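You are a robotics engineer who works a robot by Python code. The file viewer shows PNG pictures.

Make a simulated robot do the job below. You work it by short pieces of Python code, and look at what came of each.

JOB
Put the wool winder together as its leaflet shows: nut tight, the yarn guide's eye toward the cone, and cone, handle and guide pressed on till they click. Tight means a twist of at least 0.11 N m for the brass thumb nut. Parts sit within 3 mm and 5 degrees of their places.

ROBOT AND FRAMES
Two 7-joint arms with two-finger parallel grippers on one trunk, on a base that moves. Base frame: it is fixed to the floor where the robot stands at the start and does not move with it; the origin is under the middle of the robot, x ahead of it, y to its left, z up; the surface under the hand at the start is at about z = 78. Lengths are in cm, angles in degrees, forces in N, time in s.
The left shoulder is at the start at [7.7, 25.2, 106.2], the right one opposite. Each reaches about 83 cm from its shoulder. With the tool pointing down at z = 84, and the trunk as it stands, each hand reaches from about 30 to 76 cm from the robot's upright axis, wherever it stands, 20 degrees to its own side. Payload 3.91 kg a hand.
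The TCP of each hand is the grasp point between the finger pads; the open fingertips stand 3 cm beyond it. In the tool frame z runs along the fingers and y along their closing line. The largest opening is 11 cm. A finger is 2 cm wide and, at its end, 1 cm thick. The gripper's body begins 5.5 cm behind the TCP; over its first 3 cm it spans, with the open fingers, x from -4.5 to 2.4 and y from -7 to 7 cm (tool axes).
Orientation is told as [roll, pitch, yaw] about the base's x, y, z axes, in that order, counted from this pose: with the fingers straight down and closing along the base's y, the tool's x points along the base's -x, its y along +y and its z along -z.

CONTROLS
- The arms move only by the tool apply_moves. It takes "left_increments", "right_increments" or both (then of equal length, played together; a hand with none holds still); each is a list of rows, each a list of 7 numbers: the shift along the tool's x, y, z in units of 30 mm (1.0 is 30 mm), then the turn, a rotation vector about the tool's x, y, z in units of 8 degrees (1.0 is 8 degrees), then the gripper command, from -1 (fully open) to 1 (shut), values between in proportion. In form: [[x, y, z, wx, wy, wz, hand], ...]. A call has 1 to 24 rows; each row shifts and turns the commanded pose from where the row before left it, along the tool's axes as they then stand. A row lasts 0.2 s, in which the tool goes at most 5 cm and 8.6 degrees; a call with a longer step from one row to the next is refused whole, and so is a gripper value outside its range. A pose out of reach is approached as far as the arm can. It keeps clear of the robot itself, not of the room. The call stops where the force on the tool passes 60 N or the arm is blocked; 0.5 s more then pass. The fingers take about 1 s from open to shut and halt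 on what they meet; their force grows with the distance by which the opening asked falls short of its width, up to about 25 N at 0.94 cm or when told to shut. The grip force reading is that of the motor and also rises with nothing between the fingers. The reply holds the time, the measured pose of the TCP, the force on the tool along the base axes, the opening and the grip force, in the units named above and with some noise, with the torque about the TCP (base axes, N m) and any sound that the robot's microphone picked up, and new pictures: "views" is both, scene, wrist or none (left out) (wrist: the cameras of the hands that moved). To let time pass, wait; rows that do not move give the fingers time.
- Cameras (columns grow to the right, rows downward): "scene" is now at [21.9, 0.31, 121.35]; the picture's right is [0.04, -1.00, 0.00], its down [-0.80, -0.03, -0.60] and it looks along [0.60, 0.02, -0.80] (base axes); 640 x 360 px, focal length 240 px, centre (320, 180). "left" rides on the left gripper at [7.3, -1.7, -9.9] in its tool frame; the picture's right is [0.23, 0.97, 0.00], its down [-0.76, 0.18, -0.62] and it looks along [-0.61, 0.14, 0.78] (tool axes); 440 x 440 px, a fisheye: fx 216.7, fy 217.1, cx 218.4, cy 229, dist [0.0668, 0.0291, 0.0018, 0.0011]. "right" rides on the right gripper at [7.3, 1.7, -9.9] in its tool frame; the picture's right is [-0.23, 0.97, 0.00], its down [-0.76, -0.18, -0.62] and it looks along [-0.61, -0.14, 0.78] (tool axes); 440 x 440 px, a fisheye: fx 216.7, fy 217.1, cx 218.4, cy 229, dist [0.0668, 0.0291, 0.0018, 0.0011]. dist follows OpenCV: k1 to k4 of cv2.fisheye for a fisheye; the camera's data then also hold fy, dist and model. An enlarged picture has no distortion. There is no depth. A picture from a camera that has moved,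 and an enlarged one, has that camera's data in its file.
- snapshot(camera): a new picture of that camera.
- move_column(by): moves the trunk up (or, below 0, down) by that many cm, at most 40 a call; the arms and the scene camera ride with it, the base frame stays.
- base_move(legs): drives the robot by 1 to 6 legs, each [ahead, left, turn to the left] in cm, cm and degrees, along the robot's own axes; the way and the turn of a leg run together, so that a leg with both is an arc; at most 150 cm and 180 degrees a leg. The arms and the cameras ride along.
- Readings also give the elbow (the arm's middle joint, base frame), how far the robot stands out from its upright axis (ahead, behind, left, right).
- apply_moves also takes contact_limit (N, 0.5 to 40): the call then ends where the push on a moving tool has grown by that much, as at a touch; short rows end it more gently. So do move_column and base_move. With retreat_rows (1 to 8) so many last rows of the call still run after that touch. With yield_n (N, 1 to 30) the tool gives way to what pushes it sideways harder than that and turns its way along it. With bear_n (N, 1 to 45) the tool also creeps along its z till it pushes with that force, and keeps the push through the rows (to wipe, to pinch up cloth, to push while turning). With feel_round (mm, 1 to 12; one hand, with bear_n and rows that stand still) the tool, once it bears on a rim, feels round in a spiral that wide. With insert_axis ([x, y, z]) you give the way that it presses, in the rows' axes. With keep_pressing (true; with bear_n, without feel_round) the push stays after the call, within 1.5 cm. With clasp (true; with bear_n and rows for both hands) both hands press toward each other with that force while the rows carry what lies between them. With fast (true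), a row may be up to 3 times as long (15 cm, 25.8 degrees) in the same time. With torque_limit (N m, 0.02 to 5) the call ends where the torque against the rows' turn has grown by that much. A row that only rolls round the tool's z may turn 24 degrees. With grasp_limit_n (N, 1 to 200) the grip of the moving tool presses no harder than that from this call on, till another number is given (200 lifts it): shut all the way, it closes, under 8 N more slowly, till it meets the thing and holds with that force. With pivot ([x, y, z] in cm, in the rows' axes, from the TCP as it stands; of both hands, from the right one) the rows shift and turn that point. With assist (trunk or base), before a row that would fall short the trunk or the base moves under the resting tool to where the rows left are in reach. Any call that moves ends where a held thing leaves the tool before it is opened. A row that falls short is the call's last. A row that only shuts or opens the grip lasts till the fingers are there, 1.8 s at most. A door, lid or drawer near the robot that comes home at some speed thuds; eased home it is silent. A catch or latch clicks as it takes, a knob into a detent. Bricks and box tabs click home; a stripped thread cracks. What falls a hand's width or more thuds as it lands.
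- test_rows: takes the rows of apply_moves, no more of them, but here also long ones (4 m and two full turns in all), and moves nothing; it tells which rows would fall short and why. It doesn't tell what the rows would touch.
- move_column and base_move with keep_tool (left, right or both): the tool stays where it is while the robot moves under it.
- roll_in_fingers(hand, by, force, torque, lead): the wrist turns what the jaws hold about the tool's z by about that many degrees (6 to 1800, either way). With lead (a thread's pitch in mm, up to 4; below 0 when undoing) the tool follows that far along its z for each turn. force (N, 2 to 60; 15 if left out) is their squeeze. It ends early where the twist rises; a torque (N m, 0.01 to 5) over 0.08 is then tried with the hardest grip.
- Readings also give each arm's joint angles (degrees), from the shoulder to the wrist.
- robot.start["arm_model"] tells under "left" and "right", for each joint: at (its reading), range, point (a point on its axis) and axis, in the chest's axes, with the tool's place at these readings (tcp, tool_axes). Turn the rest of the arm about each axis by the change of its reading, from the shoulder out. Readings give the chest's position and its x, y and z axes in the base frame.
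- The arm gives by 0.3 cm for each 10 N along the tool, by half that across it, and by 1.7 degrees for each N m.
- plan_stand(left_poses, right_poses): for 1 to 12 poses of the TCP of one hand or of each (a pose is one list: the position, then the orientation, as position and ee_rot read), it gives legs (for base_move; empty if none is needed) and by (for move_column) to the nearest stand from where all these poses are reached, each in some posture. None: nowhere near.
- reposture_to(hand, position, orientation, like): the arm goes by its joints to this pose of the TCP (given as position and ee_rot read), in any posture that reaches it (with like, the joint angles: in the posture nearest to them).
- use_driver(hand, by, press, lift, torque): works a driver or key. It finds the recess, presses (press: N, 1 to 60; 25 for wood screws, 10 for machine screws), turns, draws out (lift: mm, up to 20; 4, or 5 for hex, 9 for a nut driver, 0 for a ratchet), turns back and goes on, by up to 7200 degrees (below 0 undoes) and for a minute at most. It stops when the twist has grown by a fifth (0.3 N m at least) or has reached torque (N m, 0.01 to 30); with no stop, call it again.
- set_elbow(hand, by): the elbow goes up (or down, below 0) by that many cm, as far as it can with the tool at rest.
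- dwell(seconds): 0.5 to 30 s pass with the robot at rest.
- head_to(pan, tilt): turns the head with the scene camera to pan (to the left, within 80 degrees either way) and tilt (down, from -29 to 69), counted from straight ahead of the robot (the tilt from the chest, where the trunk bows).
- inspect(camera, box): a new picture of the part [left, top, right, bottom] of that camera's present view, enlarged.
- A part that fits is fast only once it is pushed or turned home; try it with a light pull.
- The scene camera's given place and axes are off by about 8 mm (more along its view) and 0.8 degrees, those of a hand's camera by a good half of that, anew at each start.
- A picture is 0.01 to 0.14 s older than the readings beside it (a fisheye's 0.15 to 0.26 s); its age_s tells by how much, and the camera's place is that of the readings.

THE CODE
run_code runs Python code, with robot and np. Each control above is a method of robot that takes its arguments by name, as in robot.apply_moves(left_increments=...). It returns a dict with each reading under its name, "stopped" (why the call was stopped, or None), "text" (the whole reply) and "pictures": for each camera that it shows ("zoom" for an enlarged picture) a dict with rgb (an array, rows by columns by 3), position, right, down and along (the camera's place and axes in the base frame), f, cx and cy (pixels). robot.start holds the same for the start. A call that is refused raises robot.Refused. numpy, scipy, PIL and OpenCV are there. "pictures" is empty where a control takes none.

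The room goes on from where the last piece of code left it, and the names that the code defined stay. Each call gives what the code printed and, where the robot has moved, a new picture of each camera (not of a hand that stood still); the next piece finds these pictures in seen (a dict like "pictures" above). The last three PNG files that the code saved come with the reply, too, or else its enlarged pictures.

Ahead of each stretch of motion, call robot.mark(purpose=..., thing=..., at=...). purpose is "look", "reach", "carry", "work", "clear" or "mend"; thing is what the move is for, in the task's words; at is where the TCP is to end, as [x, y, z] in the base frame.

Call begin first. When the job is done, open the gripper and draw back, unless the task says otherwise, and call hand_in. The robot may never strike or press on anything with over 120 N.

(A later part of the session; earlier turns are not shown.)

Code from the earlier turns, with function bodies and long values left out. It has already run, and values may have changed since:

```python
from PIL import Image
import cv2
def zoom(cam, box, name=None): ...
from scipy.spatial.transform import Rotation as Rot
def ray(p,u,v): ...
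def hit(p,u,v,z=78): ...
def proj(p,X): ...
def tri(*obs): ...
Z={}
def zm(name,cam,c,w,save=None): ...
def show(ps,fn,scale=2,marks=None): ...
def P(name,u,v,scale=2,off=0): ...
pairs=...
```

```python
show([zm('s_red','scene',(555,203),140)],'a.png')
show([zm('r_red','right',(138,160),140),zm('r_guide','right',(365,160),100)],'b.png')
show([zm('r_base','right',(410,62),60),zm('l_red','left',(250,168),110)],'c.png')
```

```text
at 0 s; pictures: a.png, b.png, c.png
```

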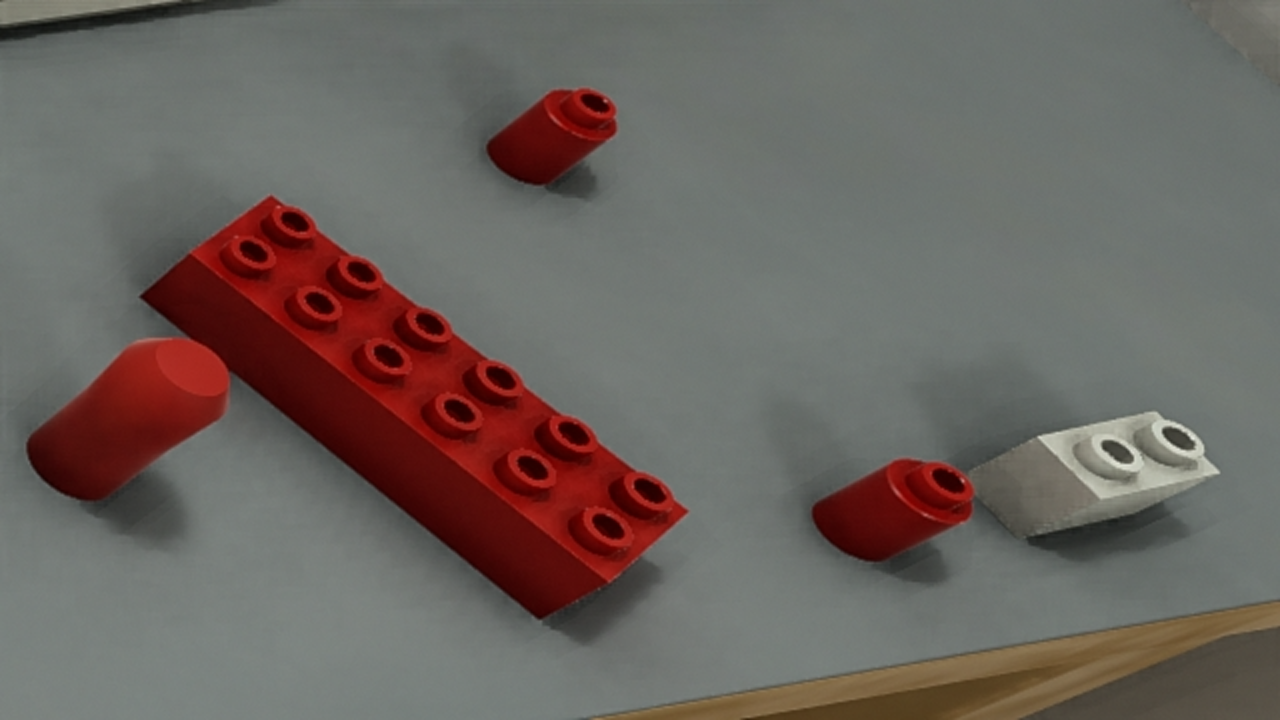

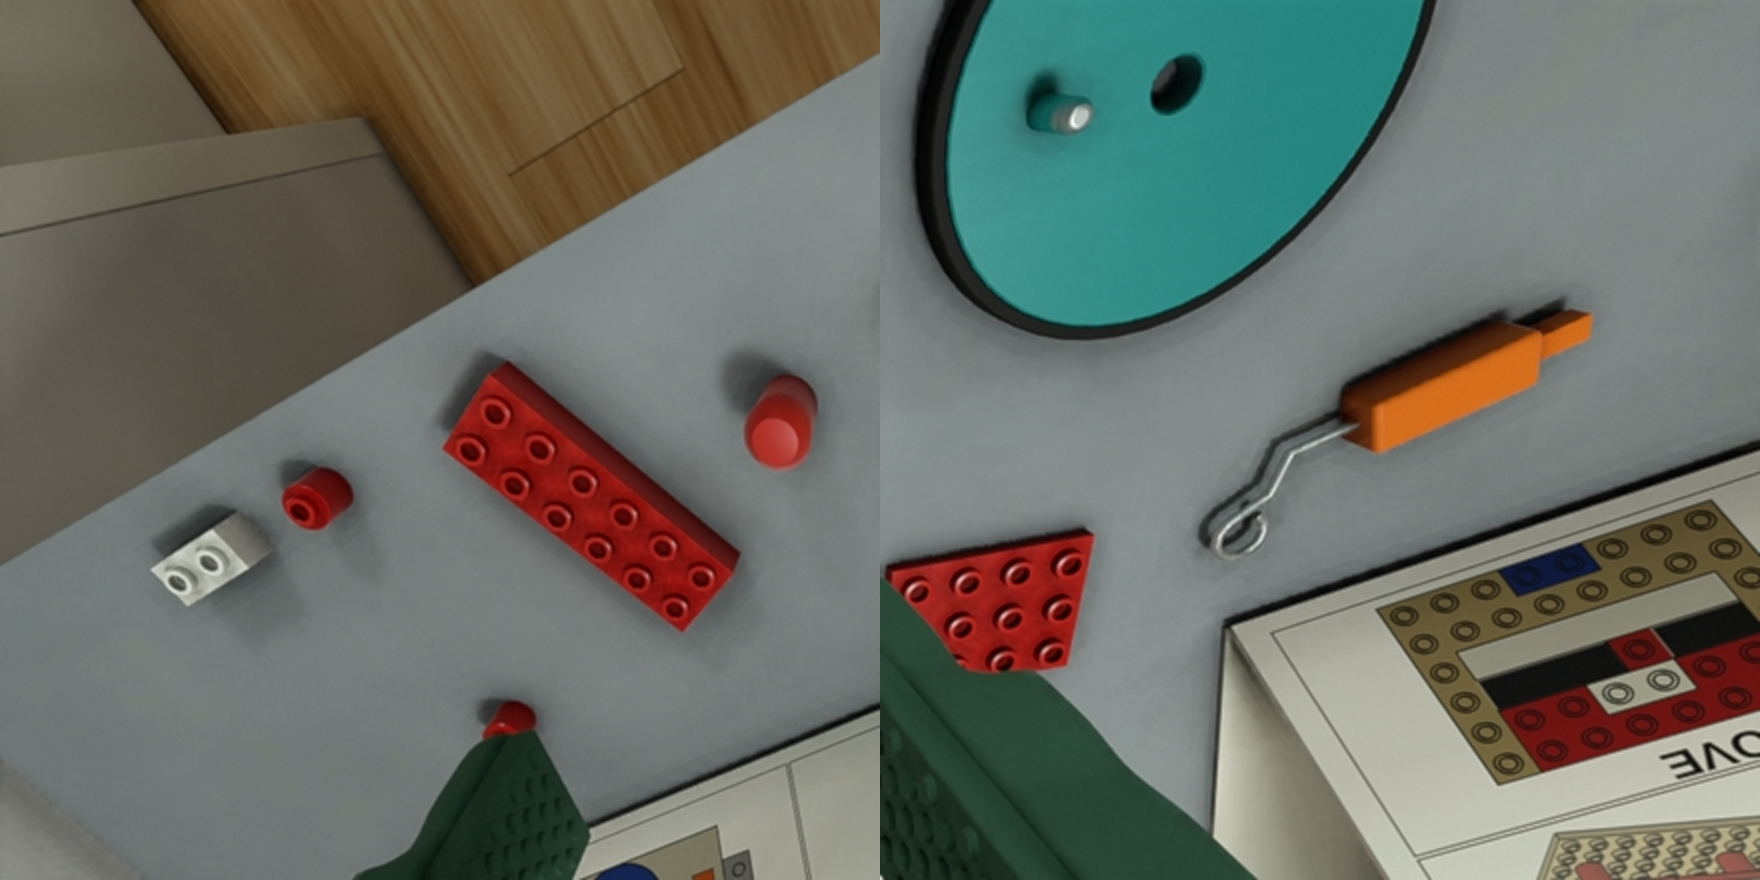

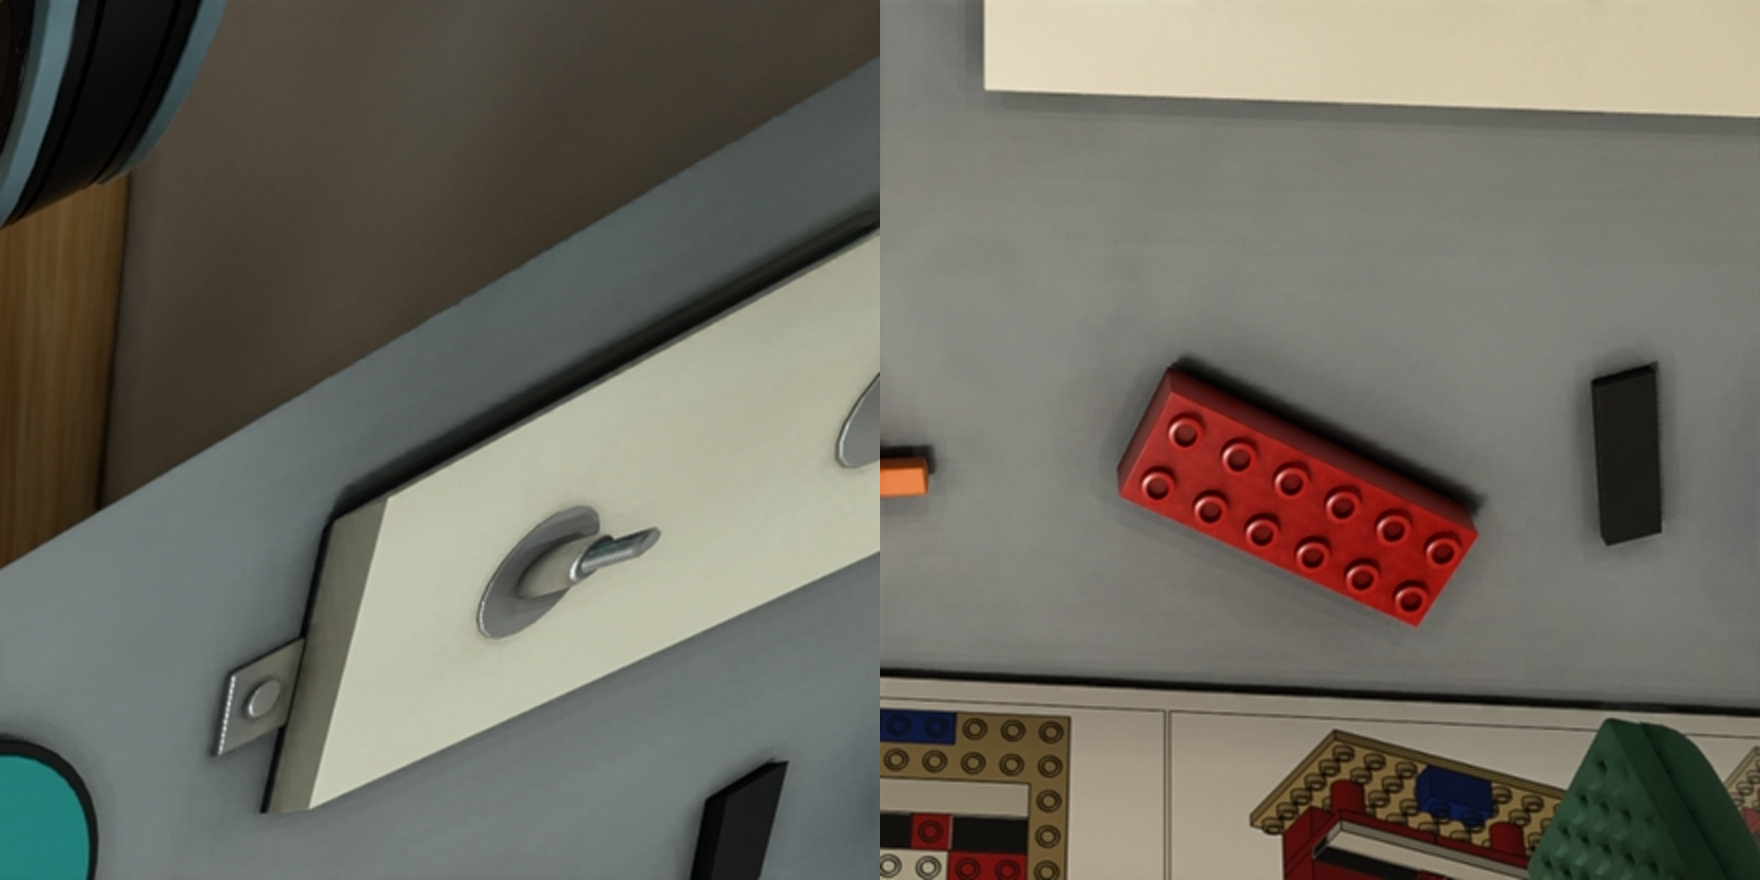

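```python
from scipy.optimize import least_squares
OBS=[]  # (point, picname, u, v)
def camof(n): return {'s':'scene','l':'left','r':'right'}[n[0]]
def ob(pic,off=0,scale=2,**pts):
    for k,(u,v) in pts.items():
        OBS[:]=[o for o in OBS if not(o[0]==k and o[1]==pic)]
        OBS.append((k,pic,(u-off+.5)/scale-.5,(v+.5)/scale-.5))
ob('s_base',**{k:a for k,(a,b) in pairs.items()}); ob('l_base',**{k:b for k,(a,b) in pairs.items()})
ob('r_base',c3=(387,498),c2=(308,809),post2top=(647,541),w2=(540,570),bolt=(265,698))
ob('s_teal',hole=(643,345),pin=(846,308),bolt=(50,590),tanA=(1071,57))
ob('l_teal',hole=(478,519),pin=(278,483)); ob('r_teal',880,hole=(1255,541),pin=(1155,574))
ob('s_blue',blue=(559,235)); ob('l_blue',blue=(465,558))
ob('s_tan',tanA=(75,173),tanB=(669,121),tanC=(901,540),tanD=(239,609),sA=(126,191),sB=(657,144),sC=(851,497),sD=(268,555),htop=(1179,326),lfl=(122,42))
ob('l_tan',tanA=(837,683),tanB=(528,659),tanC=(383,370),tanD=(753,406),sA=(808,664),sB=(528,642),sC=(408,398),sD=(732,429),htop=(189,432),lfl=(814,753))
ob('r_tan',880,tanA=(1600,583),tanB=(1242,717),tanC=(1137,439),tanD=(1553,255),sA=(1576,571),sB=(1253,694),sC=(1167,458),sD=(1533,296),htop=(1027,594),lfl=(1548,692))
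ob('s_red',rb1=(251,254),rb2=(605,526),rb3=(648,492),rb4=(292,222),rr=(946,483),wb1=(1115,453),wb2=(1178,439))
ob('r_red',rb1=(702,579),rb2=(495,413),rb3=(469,452),rb4=(675,610),rr=(298,511),wb1=(209,563),wb2=(177,582))
ob('s_guide',bend=(609,424),blr=(612,198),rp1=(928,339),rp2=(1182,354),rp3=(923,215),blc=(420,163))
ob('l_guide',880,bend=(1141,427),blr=(1113,759),blc=(1345,828))
ob('r_guide',880,bend=(1284,447),blr=(1230,627),rp1=(1069,565),rp2=(916,591),rp3=(1049,654),blc=(1376,608))
CAL={c:np.zeros(6) for c in('scene','left','right')}
def corr(p,cam,x=None):
    x=CAL[cam] if x is None else x
    A=np.stack([p['right'],p['down'],p['along']],1).astype(float)
    q=dict(p); q['position']=np.array(p['position'])+A@x[:3]
    B=A@Rot.from_rotvec(np.radians(x[3:])).as_matrix()
    q['right'],q['down'],q['along']=B.T
    return q
PTS={}; EXTRA=[]
def ba(verbose=True):
    names=sorted({o[0] for o in OBS if sum(1 for q in OBS if q[0]==o[0])>1})
    obs=[o for o in OBS if o[0] in names]
    X0=[PTS[n] if n in PTS else tri(*[(corr(Z[o[1]],camof(o[1])),o[2],o[3]) for o in obs if o[0]==n])[0] for n in names]
    x0=np.r_[CAL['scene'],CAL['left'],CAL['right'],np.ravel(X0)]
    pics=sorted({o[1] for o in obs})
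    def f(x):
        c=dict(scene=x[:6],left=x[6:12],right=x[12:18]); X=dict(zip(names,x[18:].reshape(-1,3)))
        cp={n:corr(Z[n],camof(n),c[camof(n)]) for n in pics}
        r=[]
        for k,pic,u,v in obs:
            p=cp[pic]; d=np.linalg.norm(X[k]-p['position'])
            sig=np.hypot(0.8,0.015/d*p['f'])
            r+=list((proj(p,X[k])[0]-[u,v])/sig)
        r+=list(c['scene']/[.45,.45,.8,.5,.5,.5])+list(c['left']/[.27,.27,.45,.3,.3,.3])+list(c['right']/[.27,.27,.45,.3,.3,.3])
        for e in EXTRA: r+=list(np.ravel(e(X)))
        return np.array(r)
    s=least_squares(f,x0,loss='soft_l1',f_scale=2)
    x=s.x; CAL.update(scene=x[:6],left=x[6:12],right=x[12:18]); PTS.update(zip(names,x[18:].reshape(-1,3)))
    r=f(x); cov=np.linalg.inv(s.jac.T@s.jac); sd=np.sqrt(np.diag(cov))
    if verbose:
        for i,c in enumerate(CAL): print(c,CAL[c],sd[6*i:6*i+6])
        print('rms',np.sqrt(np.mean(r[:2*len(obs)]**2)),'bad',[(o[0],o[1],r[2*i:2*i+2].round(1)) for i,o in enumerate(obs) if np.hypot(*r[2*i:2*i+2])>2.5])
        for i,n in enumerate(names):
            if verbose is True or n in verbose: print(n,PTS[n],sd[18+3*i:21+3*i])
def same(X,ks,i=2,s=.02): 
    z=np.array([X[k][i] for k in ks]); return (z-z.mean())/s
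EXTRA.append(lambda X: np.r_[same(X,['c1','c2','c3','c4','sq']),same(X,['tanA','tanB','tanC','tanD']),same(X,['sA','sB','sC','sD','rp1','rp2','rp3'],s=.03),same(X,['rb1','rb2','rb3','rb4','rr','wb1','wb2'],s=.03),same(X,['lfl','blr'],s=.05),same(X,['w1','w2'],s=.05)])
ba()
d=lambda a,b:np.linalg.norm(PTS[a]-PTS[b])
print(d('sA','sB'),d('sC','sD'),d('sA','sD'),d('rb1','rb2'),d('c1','c2'),d('c3','c4'),d('c2','c3'),d('hole','pin'))
```

```text
scene [ 0.27  0.36  0.25 -0.61  0.97 -0.28] [0.23 0.23 0.31 0.17 0.19 0.17]
left [ 0.02  0.18 -0.18 -0.32  0.21  0.13] [0.24 0.22 0.3  0.19 0.18 0.18]
right [ 0.05 -0.05  0.09 -0.08  0.05  0.  ] [0.26 0.21 0.32 0.21 0.19 0.18]
rms 0.5143598563810148 bad [('bend', 'r_guide', array([0.3, 4. ]))]
bend [54.78 -2.31 78.76] [0.37 0.23 0.55]
blc [60.46  1.43 79.57] [0.42 0.26 0.55]
blr [60.7  -2.41 78.51] [0.42 0.24 0.56]
blue [45.54 31.91 82.77] [0.34 0.57 0.55]
bolt [39.05  2.63 78.75] [0.28 0.25 0.56]
c1 [38.33 26.56 80.13] [0.3  0.49 0.54]
c2 [42.72  4.58 80.13] [0.29 0.27 0.54]
c3 [34.95  3.04 80.13] [0.26 0.25 0.54]
c4 [30.56 24.98 80.14] [0.29 0.47 0.54]
hole [43.94 -7.94 79.34] [0.29 0.21 0.54]
htop [ 46.29 -35.13  82.17] [0.31 0.36 0.52]
lfl [ 54.72 -18.84  78.48] [0.37 0.24 0.56]
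pin [ 43.78 -11.22  81.29] [0.29 0.2  0.52]
post1top [36.26 17.04 84.39] [0.28 0.38 0.53]
post2top [37.86  8.7  82.84] [0.27 0.3  0.52]
rb1 [ 50.58 -39.49  80.29] [0.35 0.41 0.55]
rb2 [ 43.93 -43.9   80.29] [0.31 0.45 0.55]
rb3 [ 44.81 -45.28  80.28] [0.32 0.47 0.55]
rb4 [ 51.5  -40.83  80.29] [0.36 0.43 0.55]
rp1 [56.93 -8.38 78.98] [0.39 0.22 0.55]
rp2 [ 56.77 -13.18  78.98] [0.39 0.22 0.55]
rp3 [60.12 -8.5  78.97] [0.42 0.23 0.55]
rr [ 45.28 -51.82  80.28] [0.33 0.55 0.55]
sA [ 50.55 -18.02  78.99] [0.33 0.23 0.55]
sB [ 52.21 -29.12  78.99] [0.35 0.31 0.55]
sC [ 44.29 -30.29  78.99] [0.3  0.32 0.55]
sD [ 42.65 -19.18  78.99] [0.28 0.23 0.55]
sq [34.77 24.14 80.13] [0.29 0.46 0.54]
tanA [ 51.2  -17.2   78.65] [0.34 0.23 0.55]
tanB [ 53.07 -29.73  78.65] [0.36 0.32 0.55]
tanC [ 43.63 -31.12  78.65] [0.3  0.32 0.55]
tanD [ 41.78 -18.56  78.64] [0.28 0.23 0.55]
w1 [36.16 16.93 80.31] [0.28 0.38 0.55]
w2 [37.8   8.68 80.31] [0.27 0.3  0.55]
wb1 [ 46.17 -55.95  80.29] [0.34 0.6  0.55]
wb2 [ 46.56 -57.53  80.29] [0.35 0.62 0.55]
11.217873122460645 11.22244313735025 7.990909264616446 7.97437547557158 22.410958450703113 22.370319348442347 7.923024757608956 3.818868637843042
at 0 s; pictures: none, as the robot has not moved
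```

```python
EXTRA.append(lambda X: np.r_[[(np.linalg.norm(X[a]-X[b])-L)/.02 for a,b,L in (('sA','sB',11.2),('sC','sD',11.2),('sA','sD',8),('sB','sC',8),('rb1','rb2',8))]])
EXTRA.append(lambda X: [(X['tanA'][2]-78.64)/.3])
OBS[:]=[o for o in OBS if not(o[0]=='bend' and o[1]=='r_guide')]
ba(['hole','pin','post2top'])
show([zm('s_lf','scene',(480,92),320)],'a.png')
show([zm('s_bl','scene',(220,92),320)],'b.png')
show([zm('l_body','left',(220,45),130),zm('r_body','right',(270,40),130)],'c.png')
```

```text
scene [ 0.3   0.35  0.23 -0.62  0.92 -0.26] [0.2  0.2  0.26 0.17 0.19 0.17]
left [ 0.01  0.17 -0.2  -0.35  0.24  0.16] [0.19 0.21 0.25 0.19 0.18 0.18]
right [ 0.07 -0.06  0.11 -0.06  0.06  0.  ] [0.19 0.2  0.25 0.2  0.18 0.18]
rms 0.4095291350974208 bad []
hole [43.94 -7.93 79.34] [0.25 0.2  0.21]
pin [ 43.78 -11.21  81.28] [0.25 0.2  0.21]
post2top [37.86  8.72 82.83] [0.26 0.22 0.22]
Traceback (most recent call last):
  File "code10", line 8, in <module>
    show([zm('l_body','left',(220,45),130),zm('r_body','right',(270,40),130)],'c.png')
          ~~^^^^^^^^^^^^^^^^^^^^^^^^^^^^^^
  File "code5", line 7, in zm
    p=zoom(cam,[int(round(b)) for b in box]); Z[name]=p
  File "code1", line 7, in zoom
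    r = robot.inspect(camera=cam, box=box)
Refused: -20 is not a number from 0 to 440
at 0 s; pictures: a.png, b.png
```

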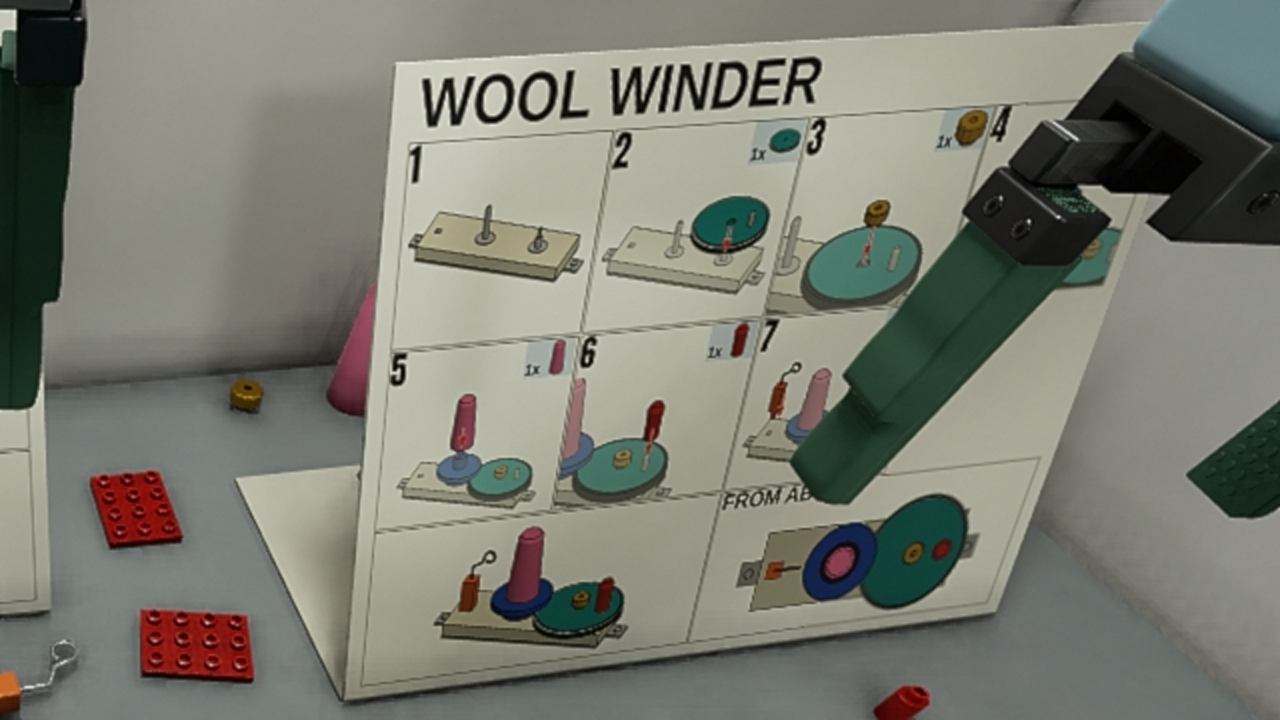

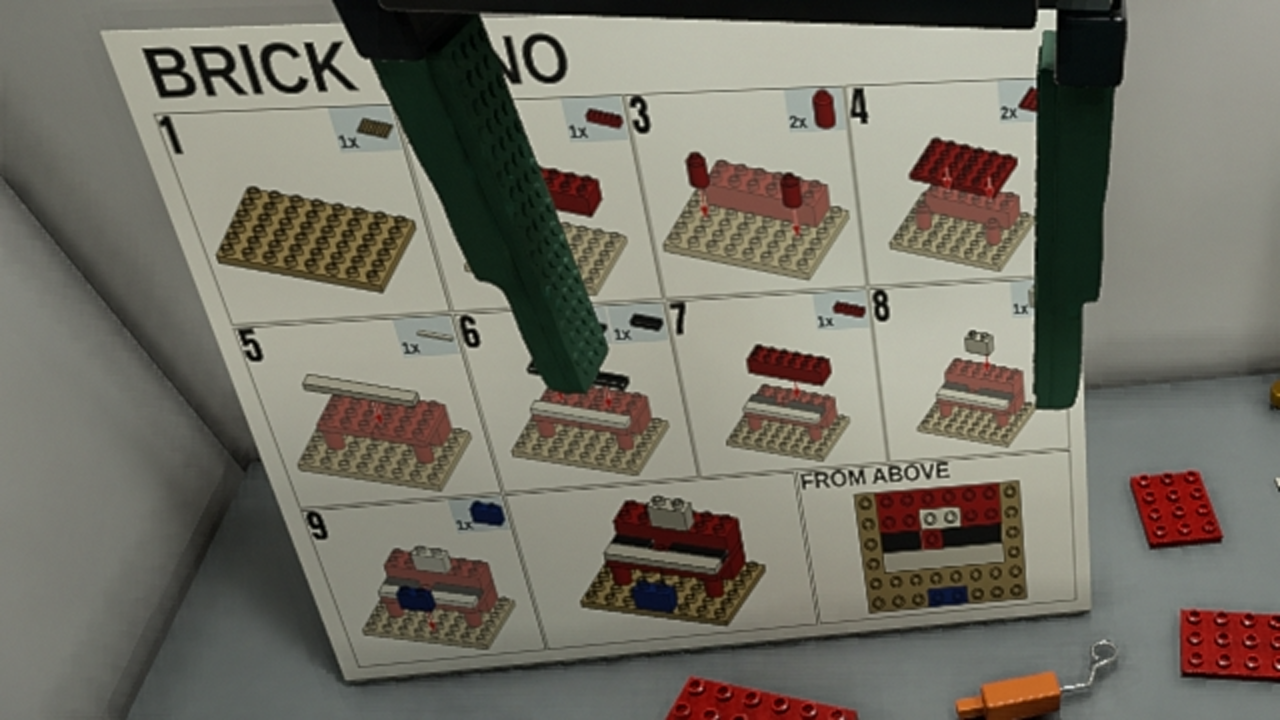

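```python
def C(n): return corr(Z[n],camof(n))
def H(n,u,v,z,off=0,scale=2): return hit(C(n),(u-off+.5)/scale-.5,(v+.5)/scale-.5,z)
def HP(n,u,v,P0,N,off=0,scale=2):
    o,d=ray(C(n),(u-off+.5)/scale-.5,(v+.5)/scale-.5); return o+d*((P0-o)@N)/(d@N)
def UV(X): 
    a=np.radians(11.3); return np.array([X[0]*np.cos(a)+X[1]*np.sin(a),-X[0]*np.sin(a)+X[1]*np.cos(a),X[2]])
for nm,pic,bl,br,tl in (('winder','s_lf',(347,696),(997,611),(395,63)),('brick','s_bl',(346,680),(1090,609),(101,31))):
    A=H(pic,*bl,78.5);B=H(pic,*br,78.5);n=(B-A)/np.linalg.norm(B-A);T=HP(pic,*tl,A,n)
    print(nm,A,B,T,T+B-A,'|',UV(A),UV(B),UV(T),np.linalg.norm(T-A),np.degrees(np.arctan2(n[0],-n[1])))
for nm,X in dict(foot=H('s_lf',236,479,78.2),wall1=H('s_lf',60,390,78),wall2=H('s_lf',320,365,78),wallL=H('s_bl',247,465,78),wallL2=H('s_bl',128,718,78),wallR=H('s_lf',1040,530,78),wallR2=H('s_lf',1270,710,78),
    edge1=H('s_base',790,718,78),edge2=H('s_red',1278,601,78)).items(): print(nm,X,UV(X))
def circ(pic,pts,z,off=0,scale=2):
    Q=np.array([H(pic,u,v,z,off,scale)[:2] for u,v in pts])
    s=np.linalg.lstsq(np.c_[2*Q,np.ones(len(Q))],(Q**2).sum(1),rcond=None)[0]
    c=s[:2];r=np.sqrt(s[2]+c@c); return c,round(r,3),np.round(np.linalg.norm(Q-c,axis=1)-r,2)
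print('wheel',circ('s_teal',[(610,79),(316,345),(969,400),(690,660),(400,160),(880,195),(410,540),(890,575)],79.25))
print('hole',circ('s_teal',[(608,345),(679,347),(642,313),(645,378)],79.34))
print('blue flange',circ('s_blue',[(720,114),(367,395),(540,522),(890,235),(500,190),(760,450)],80.6))
print('blue hub',circ('s_blue',[(585,177),(482,255),(530,294),(637,218)],82.75))
show([zm('s_nut','scene',(397,98),54)],'a.png')
show([zm('l_body','left',(220,65),130),zm('r_body','right',(270,65),130)],'c.png')
print(robot.plan_stand(right_poses=[[82,-16.5,81.5,0,0,0],[84,-26,86,0,0,0]]))
```

```text
winder [ 55.   -18.99  78.5 ] [ 63.36 -60.02  78.5 ] [ 70.06 -15.93 104.26] [ 78.42 -56.96 104.26] | [ 50.21 -29.4   78.5 ] [ 50.37 -71.28  78.5 ] [ 65.58 -29.34 104.26] 29.993760132447154 11.510488186611738
brick [53.52 39.   78.5 ] [60.8  -2.33 78.5 ] [ 68.35  41.61 104.5 ] [ 75.63   0.29 104.5 ] | [60.12 27.76 78.5 ] [ 59.16 -14.19  78.5 ] [ 75.18  27.42 104.5 ] 30.04666075117631 9.985350539660963
foot [ 73.56 -14.93  78.2 ] [ 69.21 -29.05  78.2 ]
wall1 [83.15 -3.04 78.  ] [ 80.94 -19.28  78.  ]
wall2 [ 87.41 -22.94  78.  ] [ 81.22 -39.62  78.  ]
wallL [71.65 54.41 78.  ] [80.92 39.32 78.  ]
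wallL2 [50.79 49.94 78.  ] [59.59 39.02 78.  ]
wallR [ 71.42 -67.94  78.  ] [ 56.72 -80.62  78.  ]
wallR2 [ 56.76 -72.13  78.  ] [ 41.53 -81.86  78.  ]
edge1 [29.86 10.53 78.  ] [31.35  4.47 78.  ]
edge2 [ 43.96 -60.12  78.  ] [ 31.33 -67.57  78.  ]
wheel (array([43.93, -7.92]), np.float64(5.906), array([ 0.  ,  0.09,  0.04,  0.03, -0.06,  0.01, -0.06, -0.05]))
hole (array([43.92, -7.94]), np.float64(0.659), array([-0.01, -0.01,  0.01,  0.01]))
blue flange (array([45.53, 31.9 ]), np.float64(3.959), array([-0.  ,  0.02, -0.04, -0.01, -0.  ,  0.03]))
blue hub (array([45.57, 31.97]), np.float64(1.12), array([-0.01,  0.01, -0.01,  0.01]))
{'stopped': None, 'text': 'legs: [[22.5, 0.0, 0.0], [0.0, 0.0, 15.0]]\nby: 0.0', 'legs': [[22.5, 0.0, 0.0], [0.0, 0.0, 15.0]], 'by': 0.0, 'pictures': {}}
at 0 s; pictures: scene, a.png, c.png
```

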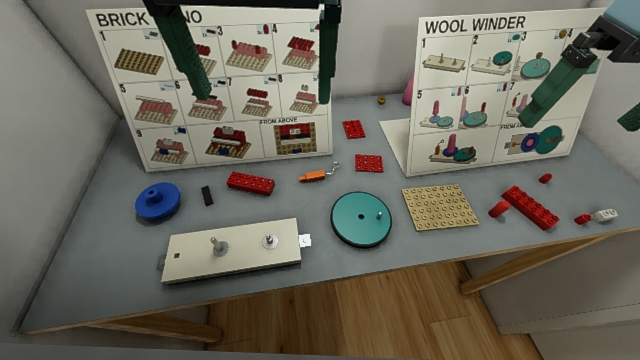

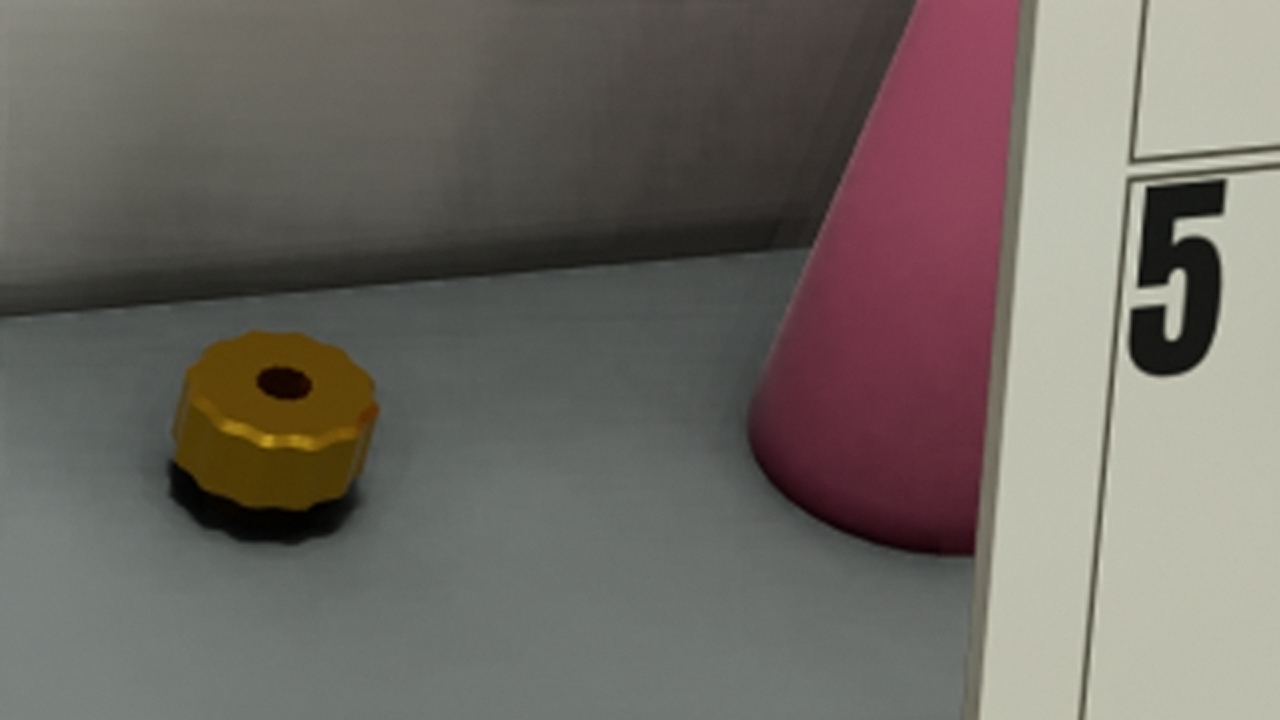

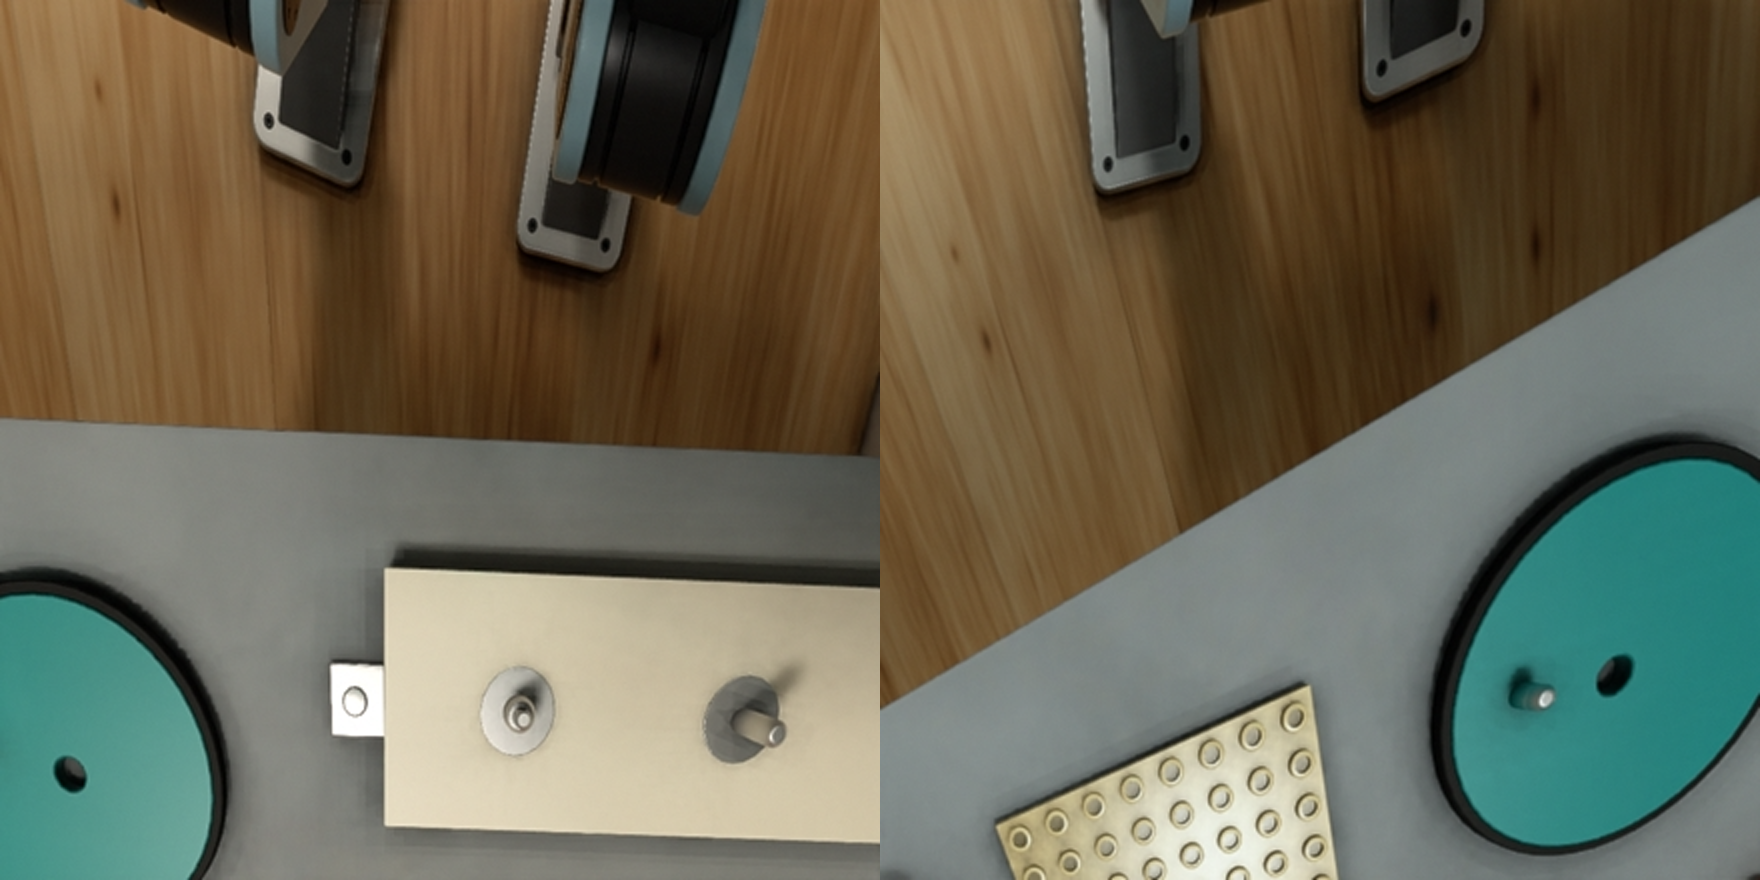

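```python
for z in (79.2,79.5,79.8):
    c,r,e=circ('s_nut',[(270,331),(183,385),(378,400),(290,442),(350,352),(212,420)],z); print('nut top',z,c,r,UV(np.r_[c,z]))
c,r,e=circ('s_nut',[(749,425),(770,480),(830,525),(900,548),(970,553)],78); print('cone',c,r,e,UV(np.r_[c,78]))
for q in ((0,317),(400,283),(800,248)): print(UV(H('s_nut',*q,78)))
c,r,e=circ('s_nut',[(172,470),(200,520),(280,543),(340,522),(357,495)],78); print('nut shadow',c,r,e,UV(np.r_[c,78]))
def XY(u,v,z=0):
    a=np.radians(11.3); return np.array([u*np.cos(a)-v*np.sin(a),u*np.sin(a)+v*np.cos(a),z])
nut=XY(76.8,-32,81.5);cone=XY(77,-41.3,86.5)
for kw in (dict(left_poses=[[*nut,0,0,11]]),dict(right_poses=[[*nut,0,0,11]]),dict(right_poses=[[*cone,0,0,11]]),dict(left_poses=[[*nut,0,0,11]],right_poses=[[*cone,0,0,11]]),
   dict(left_poses=[[43.8,-11.2,82.5,0,0,0],[37.8,5.4,83.5,0,0,0]]),dict(right_poses=[[43.8,-11.2,82.5,0,0,0],[37.8,5.4,83.5,0,0,0]])):
    print(list(kw),robot.plan_stand(**kw)['text'].replace('\n',' '))
# feet and knees
print('feet',tri(P('l_body',268,120),P('r_body',1108,163,off=880)) , H('l_body',268,120,3),H('l_body',346,157,3),H('l_body',532,225,3),H('l_body',605,245,3),H('r_body',1108,163,3,880),H('r_body',1184,143,3,880))
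for z in (35,45,55): print(z,H('l_body',565,182,z),H('l_body',690,213,z),H('l_body',270,68,z),H('r_body',1172,36,z,880))
show([zm('s_rg','scene',(575,70),128)],'a.png')
```

```text
nut top 79.2 [ 82.34 -16.55] 1.166 [ 77.5  -32.36  79.2 ]
nut top 79.5 [ 81.9  -16.43] 1.158 [ 77.09 -32.16  79.5 ]
nut top 79.8 [ 81.47 -16.31] 1.149 [ 76.69 -31.96  79.8 ]
cone [ 83.15 -24.8 ] 2.033 [ 0. -0.  0. -0.  0.] [ 76.68 -40.62  78.  ]
[ 81.01 -30.07  78.  ]
[ 80.99 -35.38  78.  ]
[ 80.99 -40.78  78.  ]
nut shadow [ 82.02 -16.56] 1.13 [-0.    0.    0.01 -0.03  0.02] [ 77.18 -32.31  78.  ]
['left_poses'] legs: [[30.0, -22.5, 0.0]] by: 0.0
['right_poses'] legs: [[22.5, 7.5, 0.0]] by: 0.0
['right_poses'] legs: [[22.5, 0.0, 0.0], [0.0, 0.0, 15.0]] by: 0.0
['left_poses', 'right_poses'] legs: [[30.0, -22.5, 0.0]] by: 0.0
['left_poses'] legs: [] by: 0.0
['right_poses'] legs: [] by: 0.0
feet (array([  8.85, -15.12,   5.21]), [0.316, 0.316]) [  8.57 -14.82   3.  ] [ 8.98 -8.27  3.  ] [8.93 7.95 3.  ] [ 8.55 14.46  3.  ] [  8.8  -14.75   3.  ] [ 9.25 -8.28  3.  ]
35 [14.13  8.49 35.  ] [13.51 16.45 35.  ] [14.07 -9.57 35.  ] [ 13.53 -14.24  35.  ]
45 [16.65  8.03 45.  ] [16.11 15.05 45.  ] [16.6  -7.89 45.  ] [ 16.57 -15.99  45.  ]
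55 [19.17  7.57 55.  ] [18.7  13.65 55.  ] [19.13 -6.21 55.  ] [ 19.61 -17.74  55.  ]
at 0 s; pictures: scene, a.png
```

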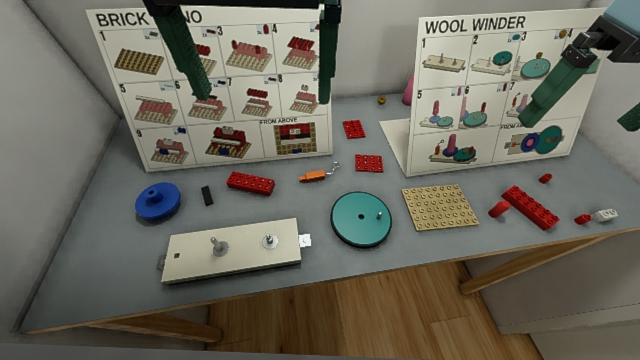

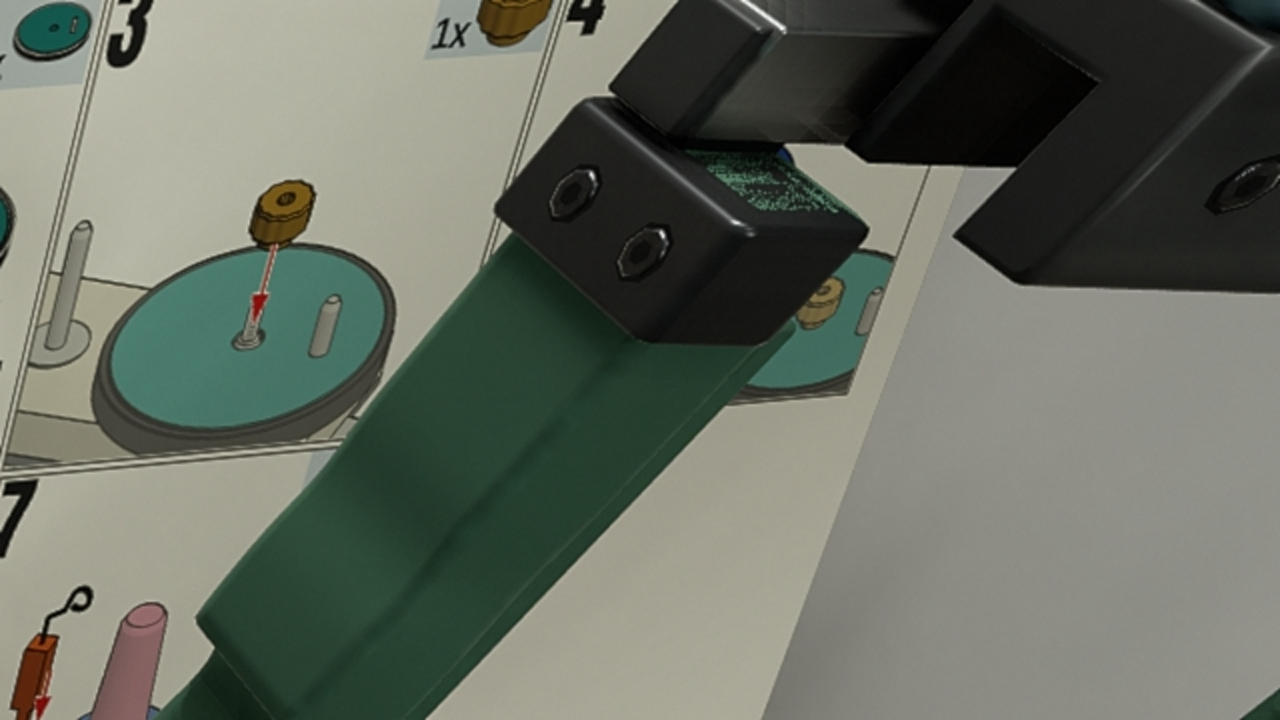

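```python
print('left wall floor',UV(H('l_base',640,0,0)),UV(H('l_base',574,292,0)))
show([zm('s_cl','scene',(110,110),100)],'a.png')
show([zm('s_low','scene',(480,270),320)],'b.png')
show([zm('s_lowl','scene',(160,270),320)],'c.png')
```

```text
left wall floor [ 3.86 39.91  0.  ] [22.93 40.48  0.  ]
at 0 s; pictures: a.png, b.png, c.png
```

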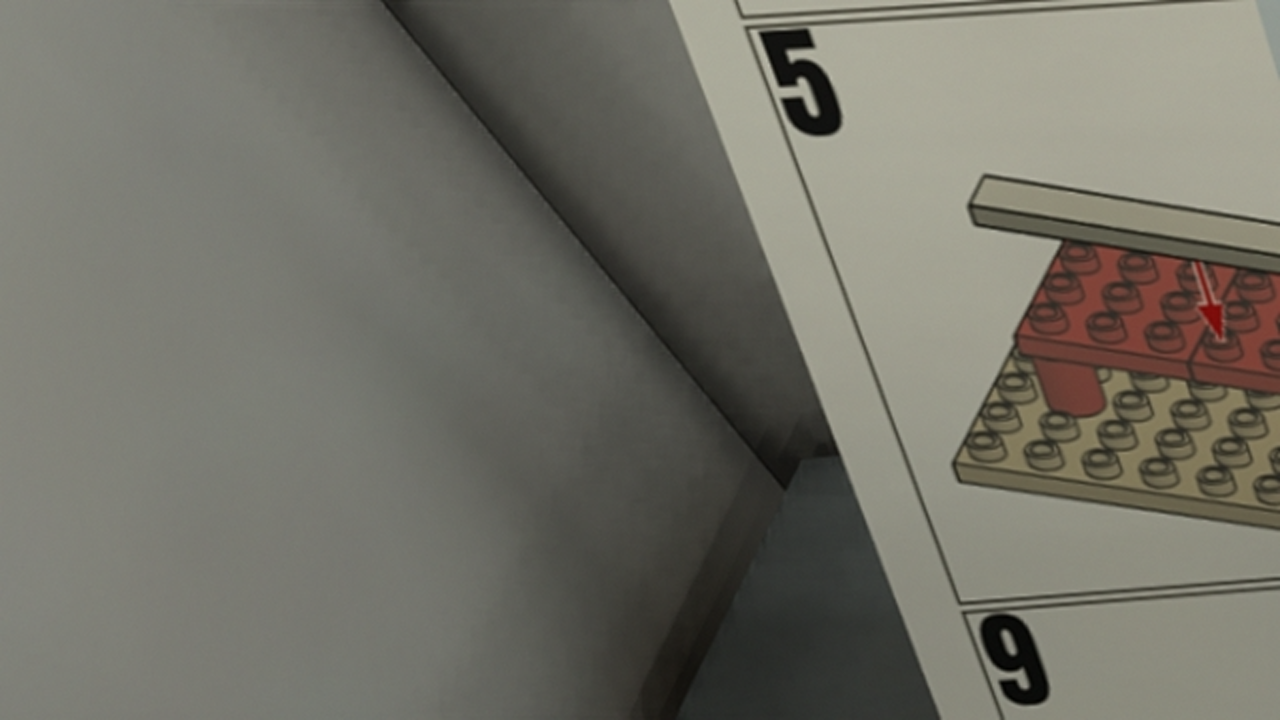

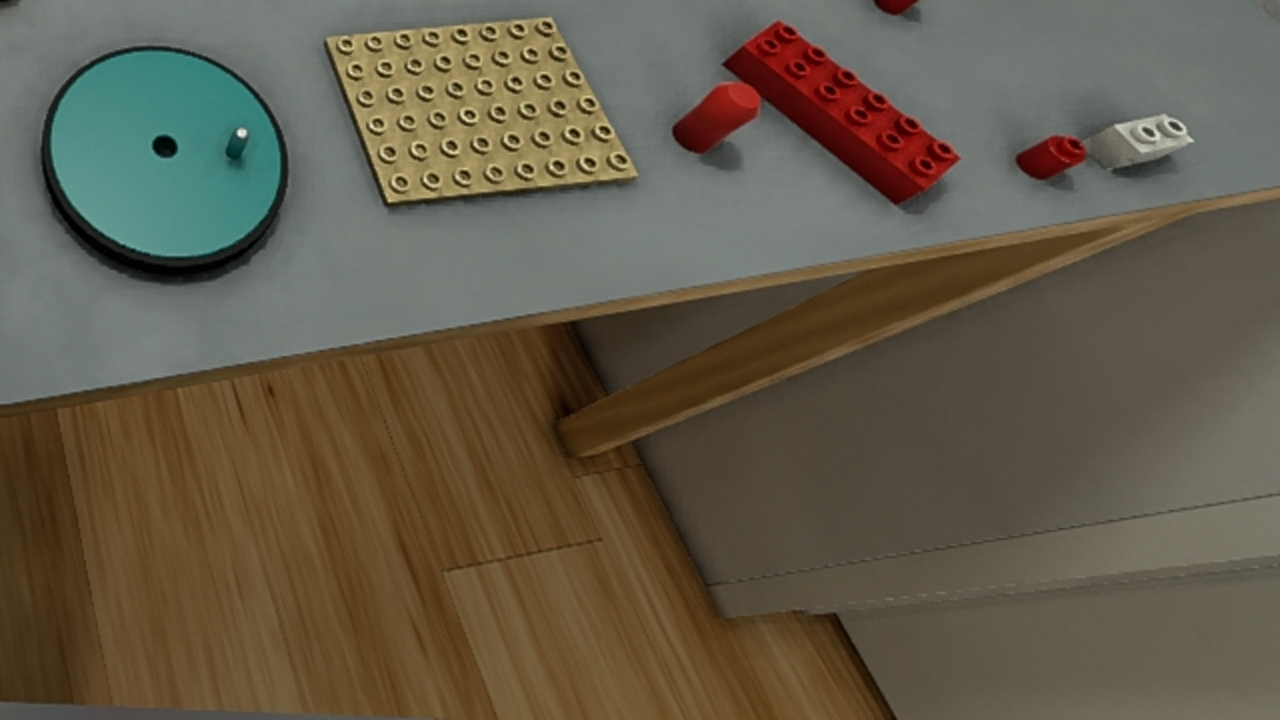

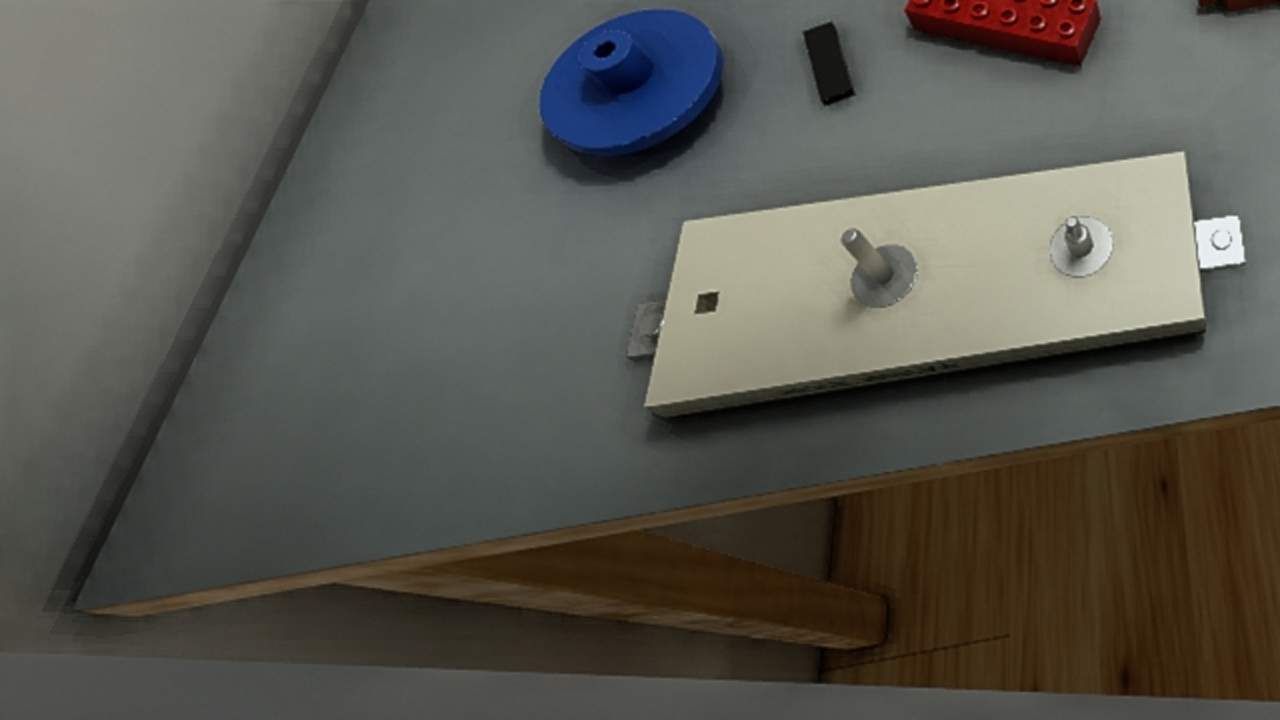

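```python
print('table corner',UV(H('s_cl',801,459,78)),UV(H('s_cl',677,718,78)),UV(H('s_lowl',75,608,78)))
print('left wall floor',UV(H('s_lowl',836,498,0)),UV(H('s_lowl',818,680,0)))
print('right wall floor',UV(H('s_low',572,324,0)),UV(H('s_low',725,617,0)),UV(H('s_low',835,615,0)),'leg',UV(H('s_low',575,457,0)))
eV=XY(0,1);eU=XY(1,0)
for vw in (39.6,40.0,40.4): print(vw,UV(HP('s_cl',384,0,XY(0,vw),eV)),UV(HP('s_cl',786,488,XY(0,vw),eV)))
for vw in (-81.5,-82.5): print(vw,UV(HP('s_lf',1075,15,XY(0,vw),eV)))
```

```text
table corner [81.07 39.13 78.  ] [73.21 39.08 78.  ] [31.49 38.98 78.  ]
left wall floor [47.8  40.19  0.  ] [30.86 40.22  0.  ]
right wall floor [ 47.61 -83.87   0.  ] [ 15.87 -84.12   0.  ] [ 14.1  -96.04   0.  ] leg [ 33.16 -76.25   0.  ]
39.6 [80.72 39.6  88.74] [80.75 39.6  77.55]
40.0 [81.26 40.   88.44] [81.29 40.   77.16]
40.4 [81.8  40.4  88.15] [81.83 40.4  76.76]
-81.5 [ 79.32 -81.5   99.78]
-82.5 [ 80.07 -82.5   99.51]
at 0 s; pictures: none, as the robot has not moved
```

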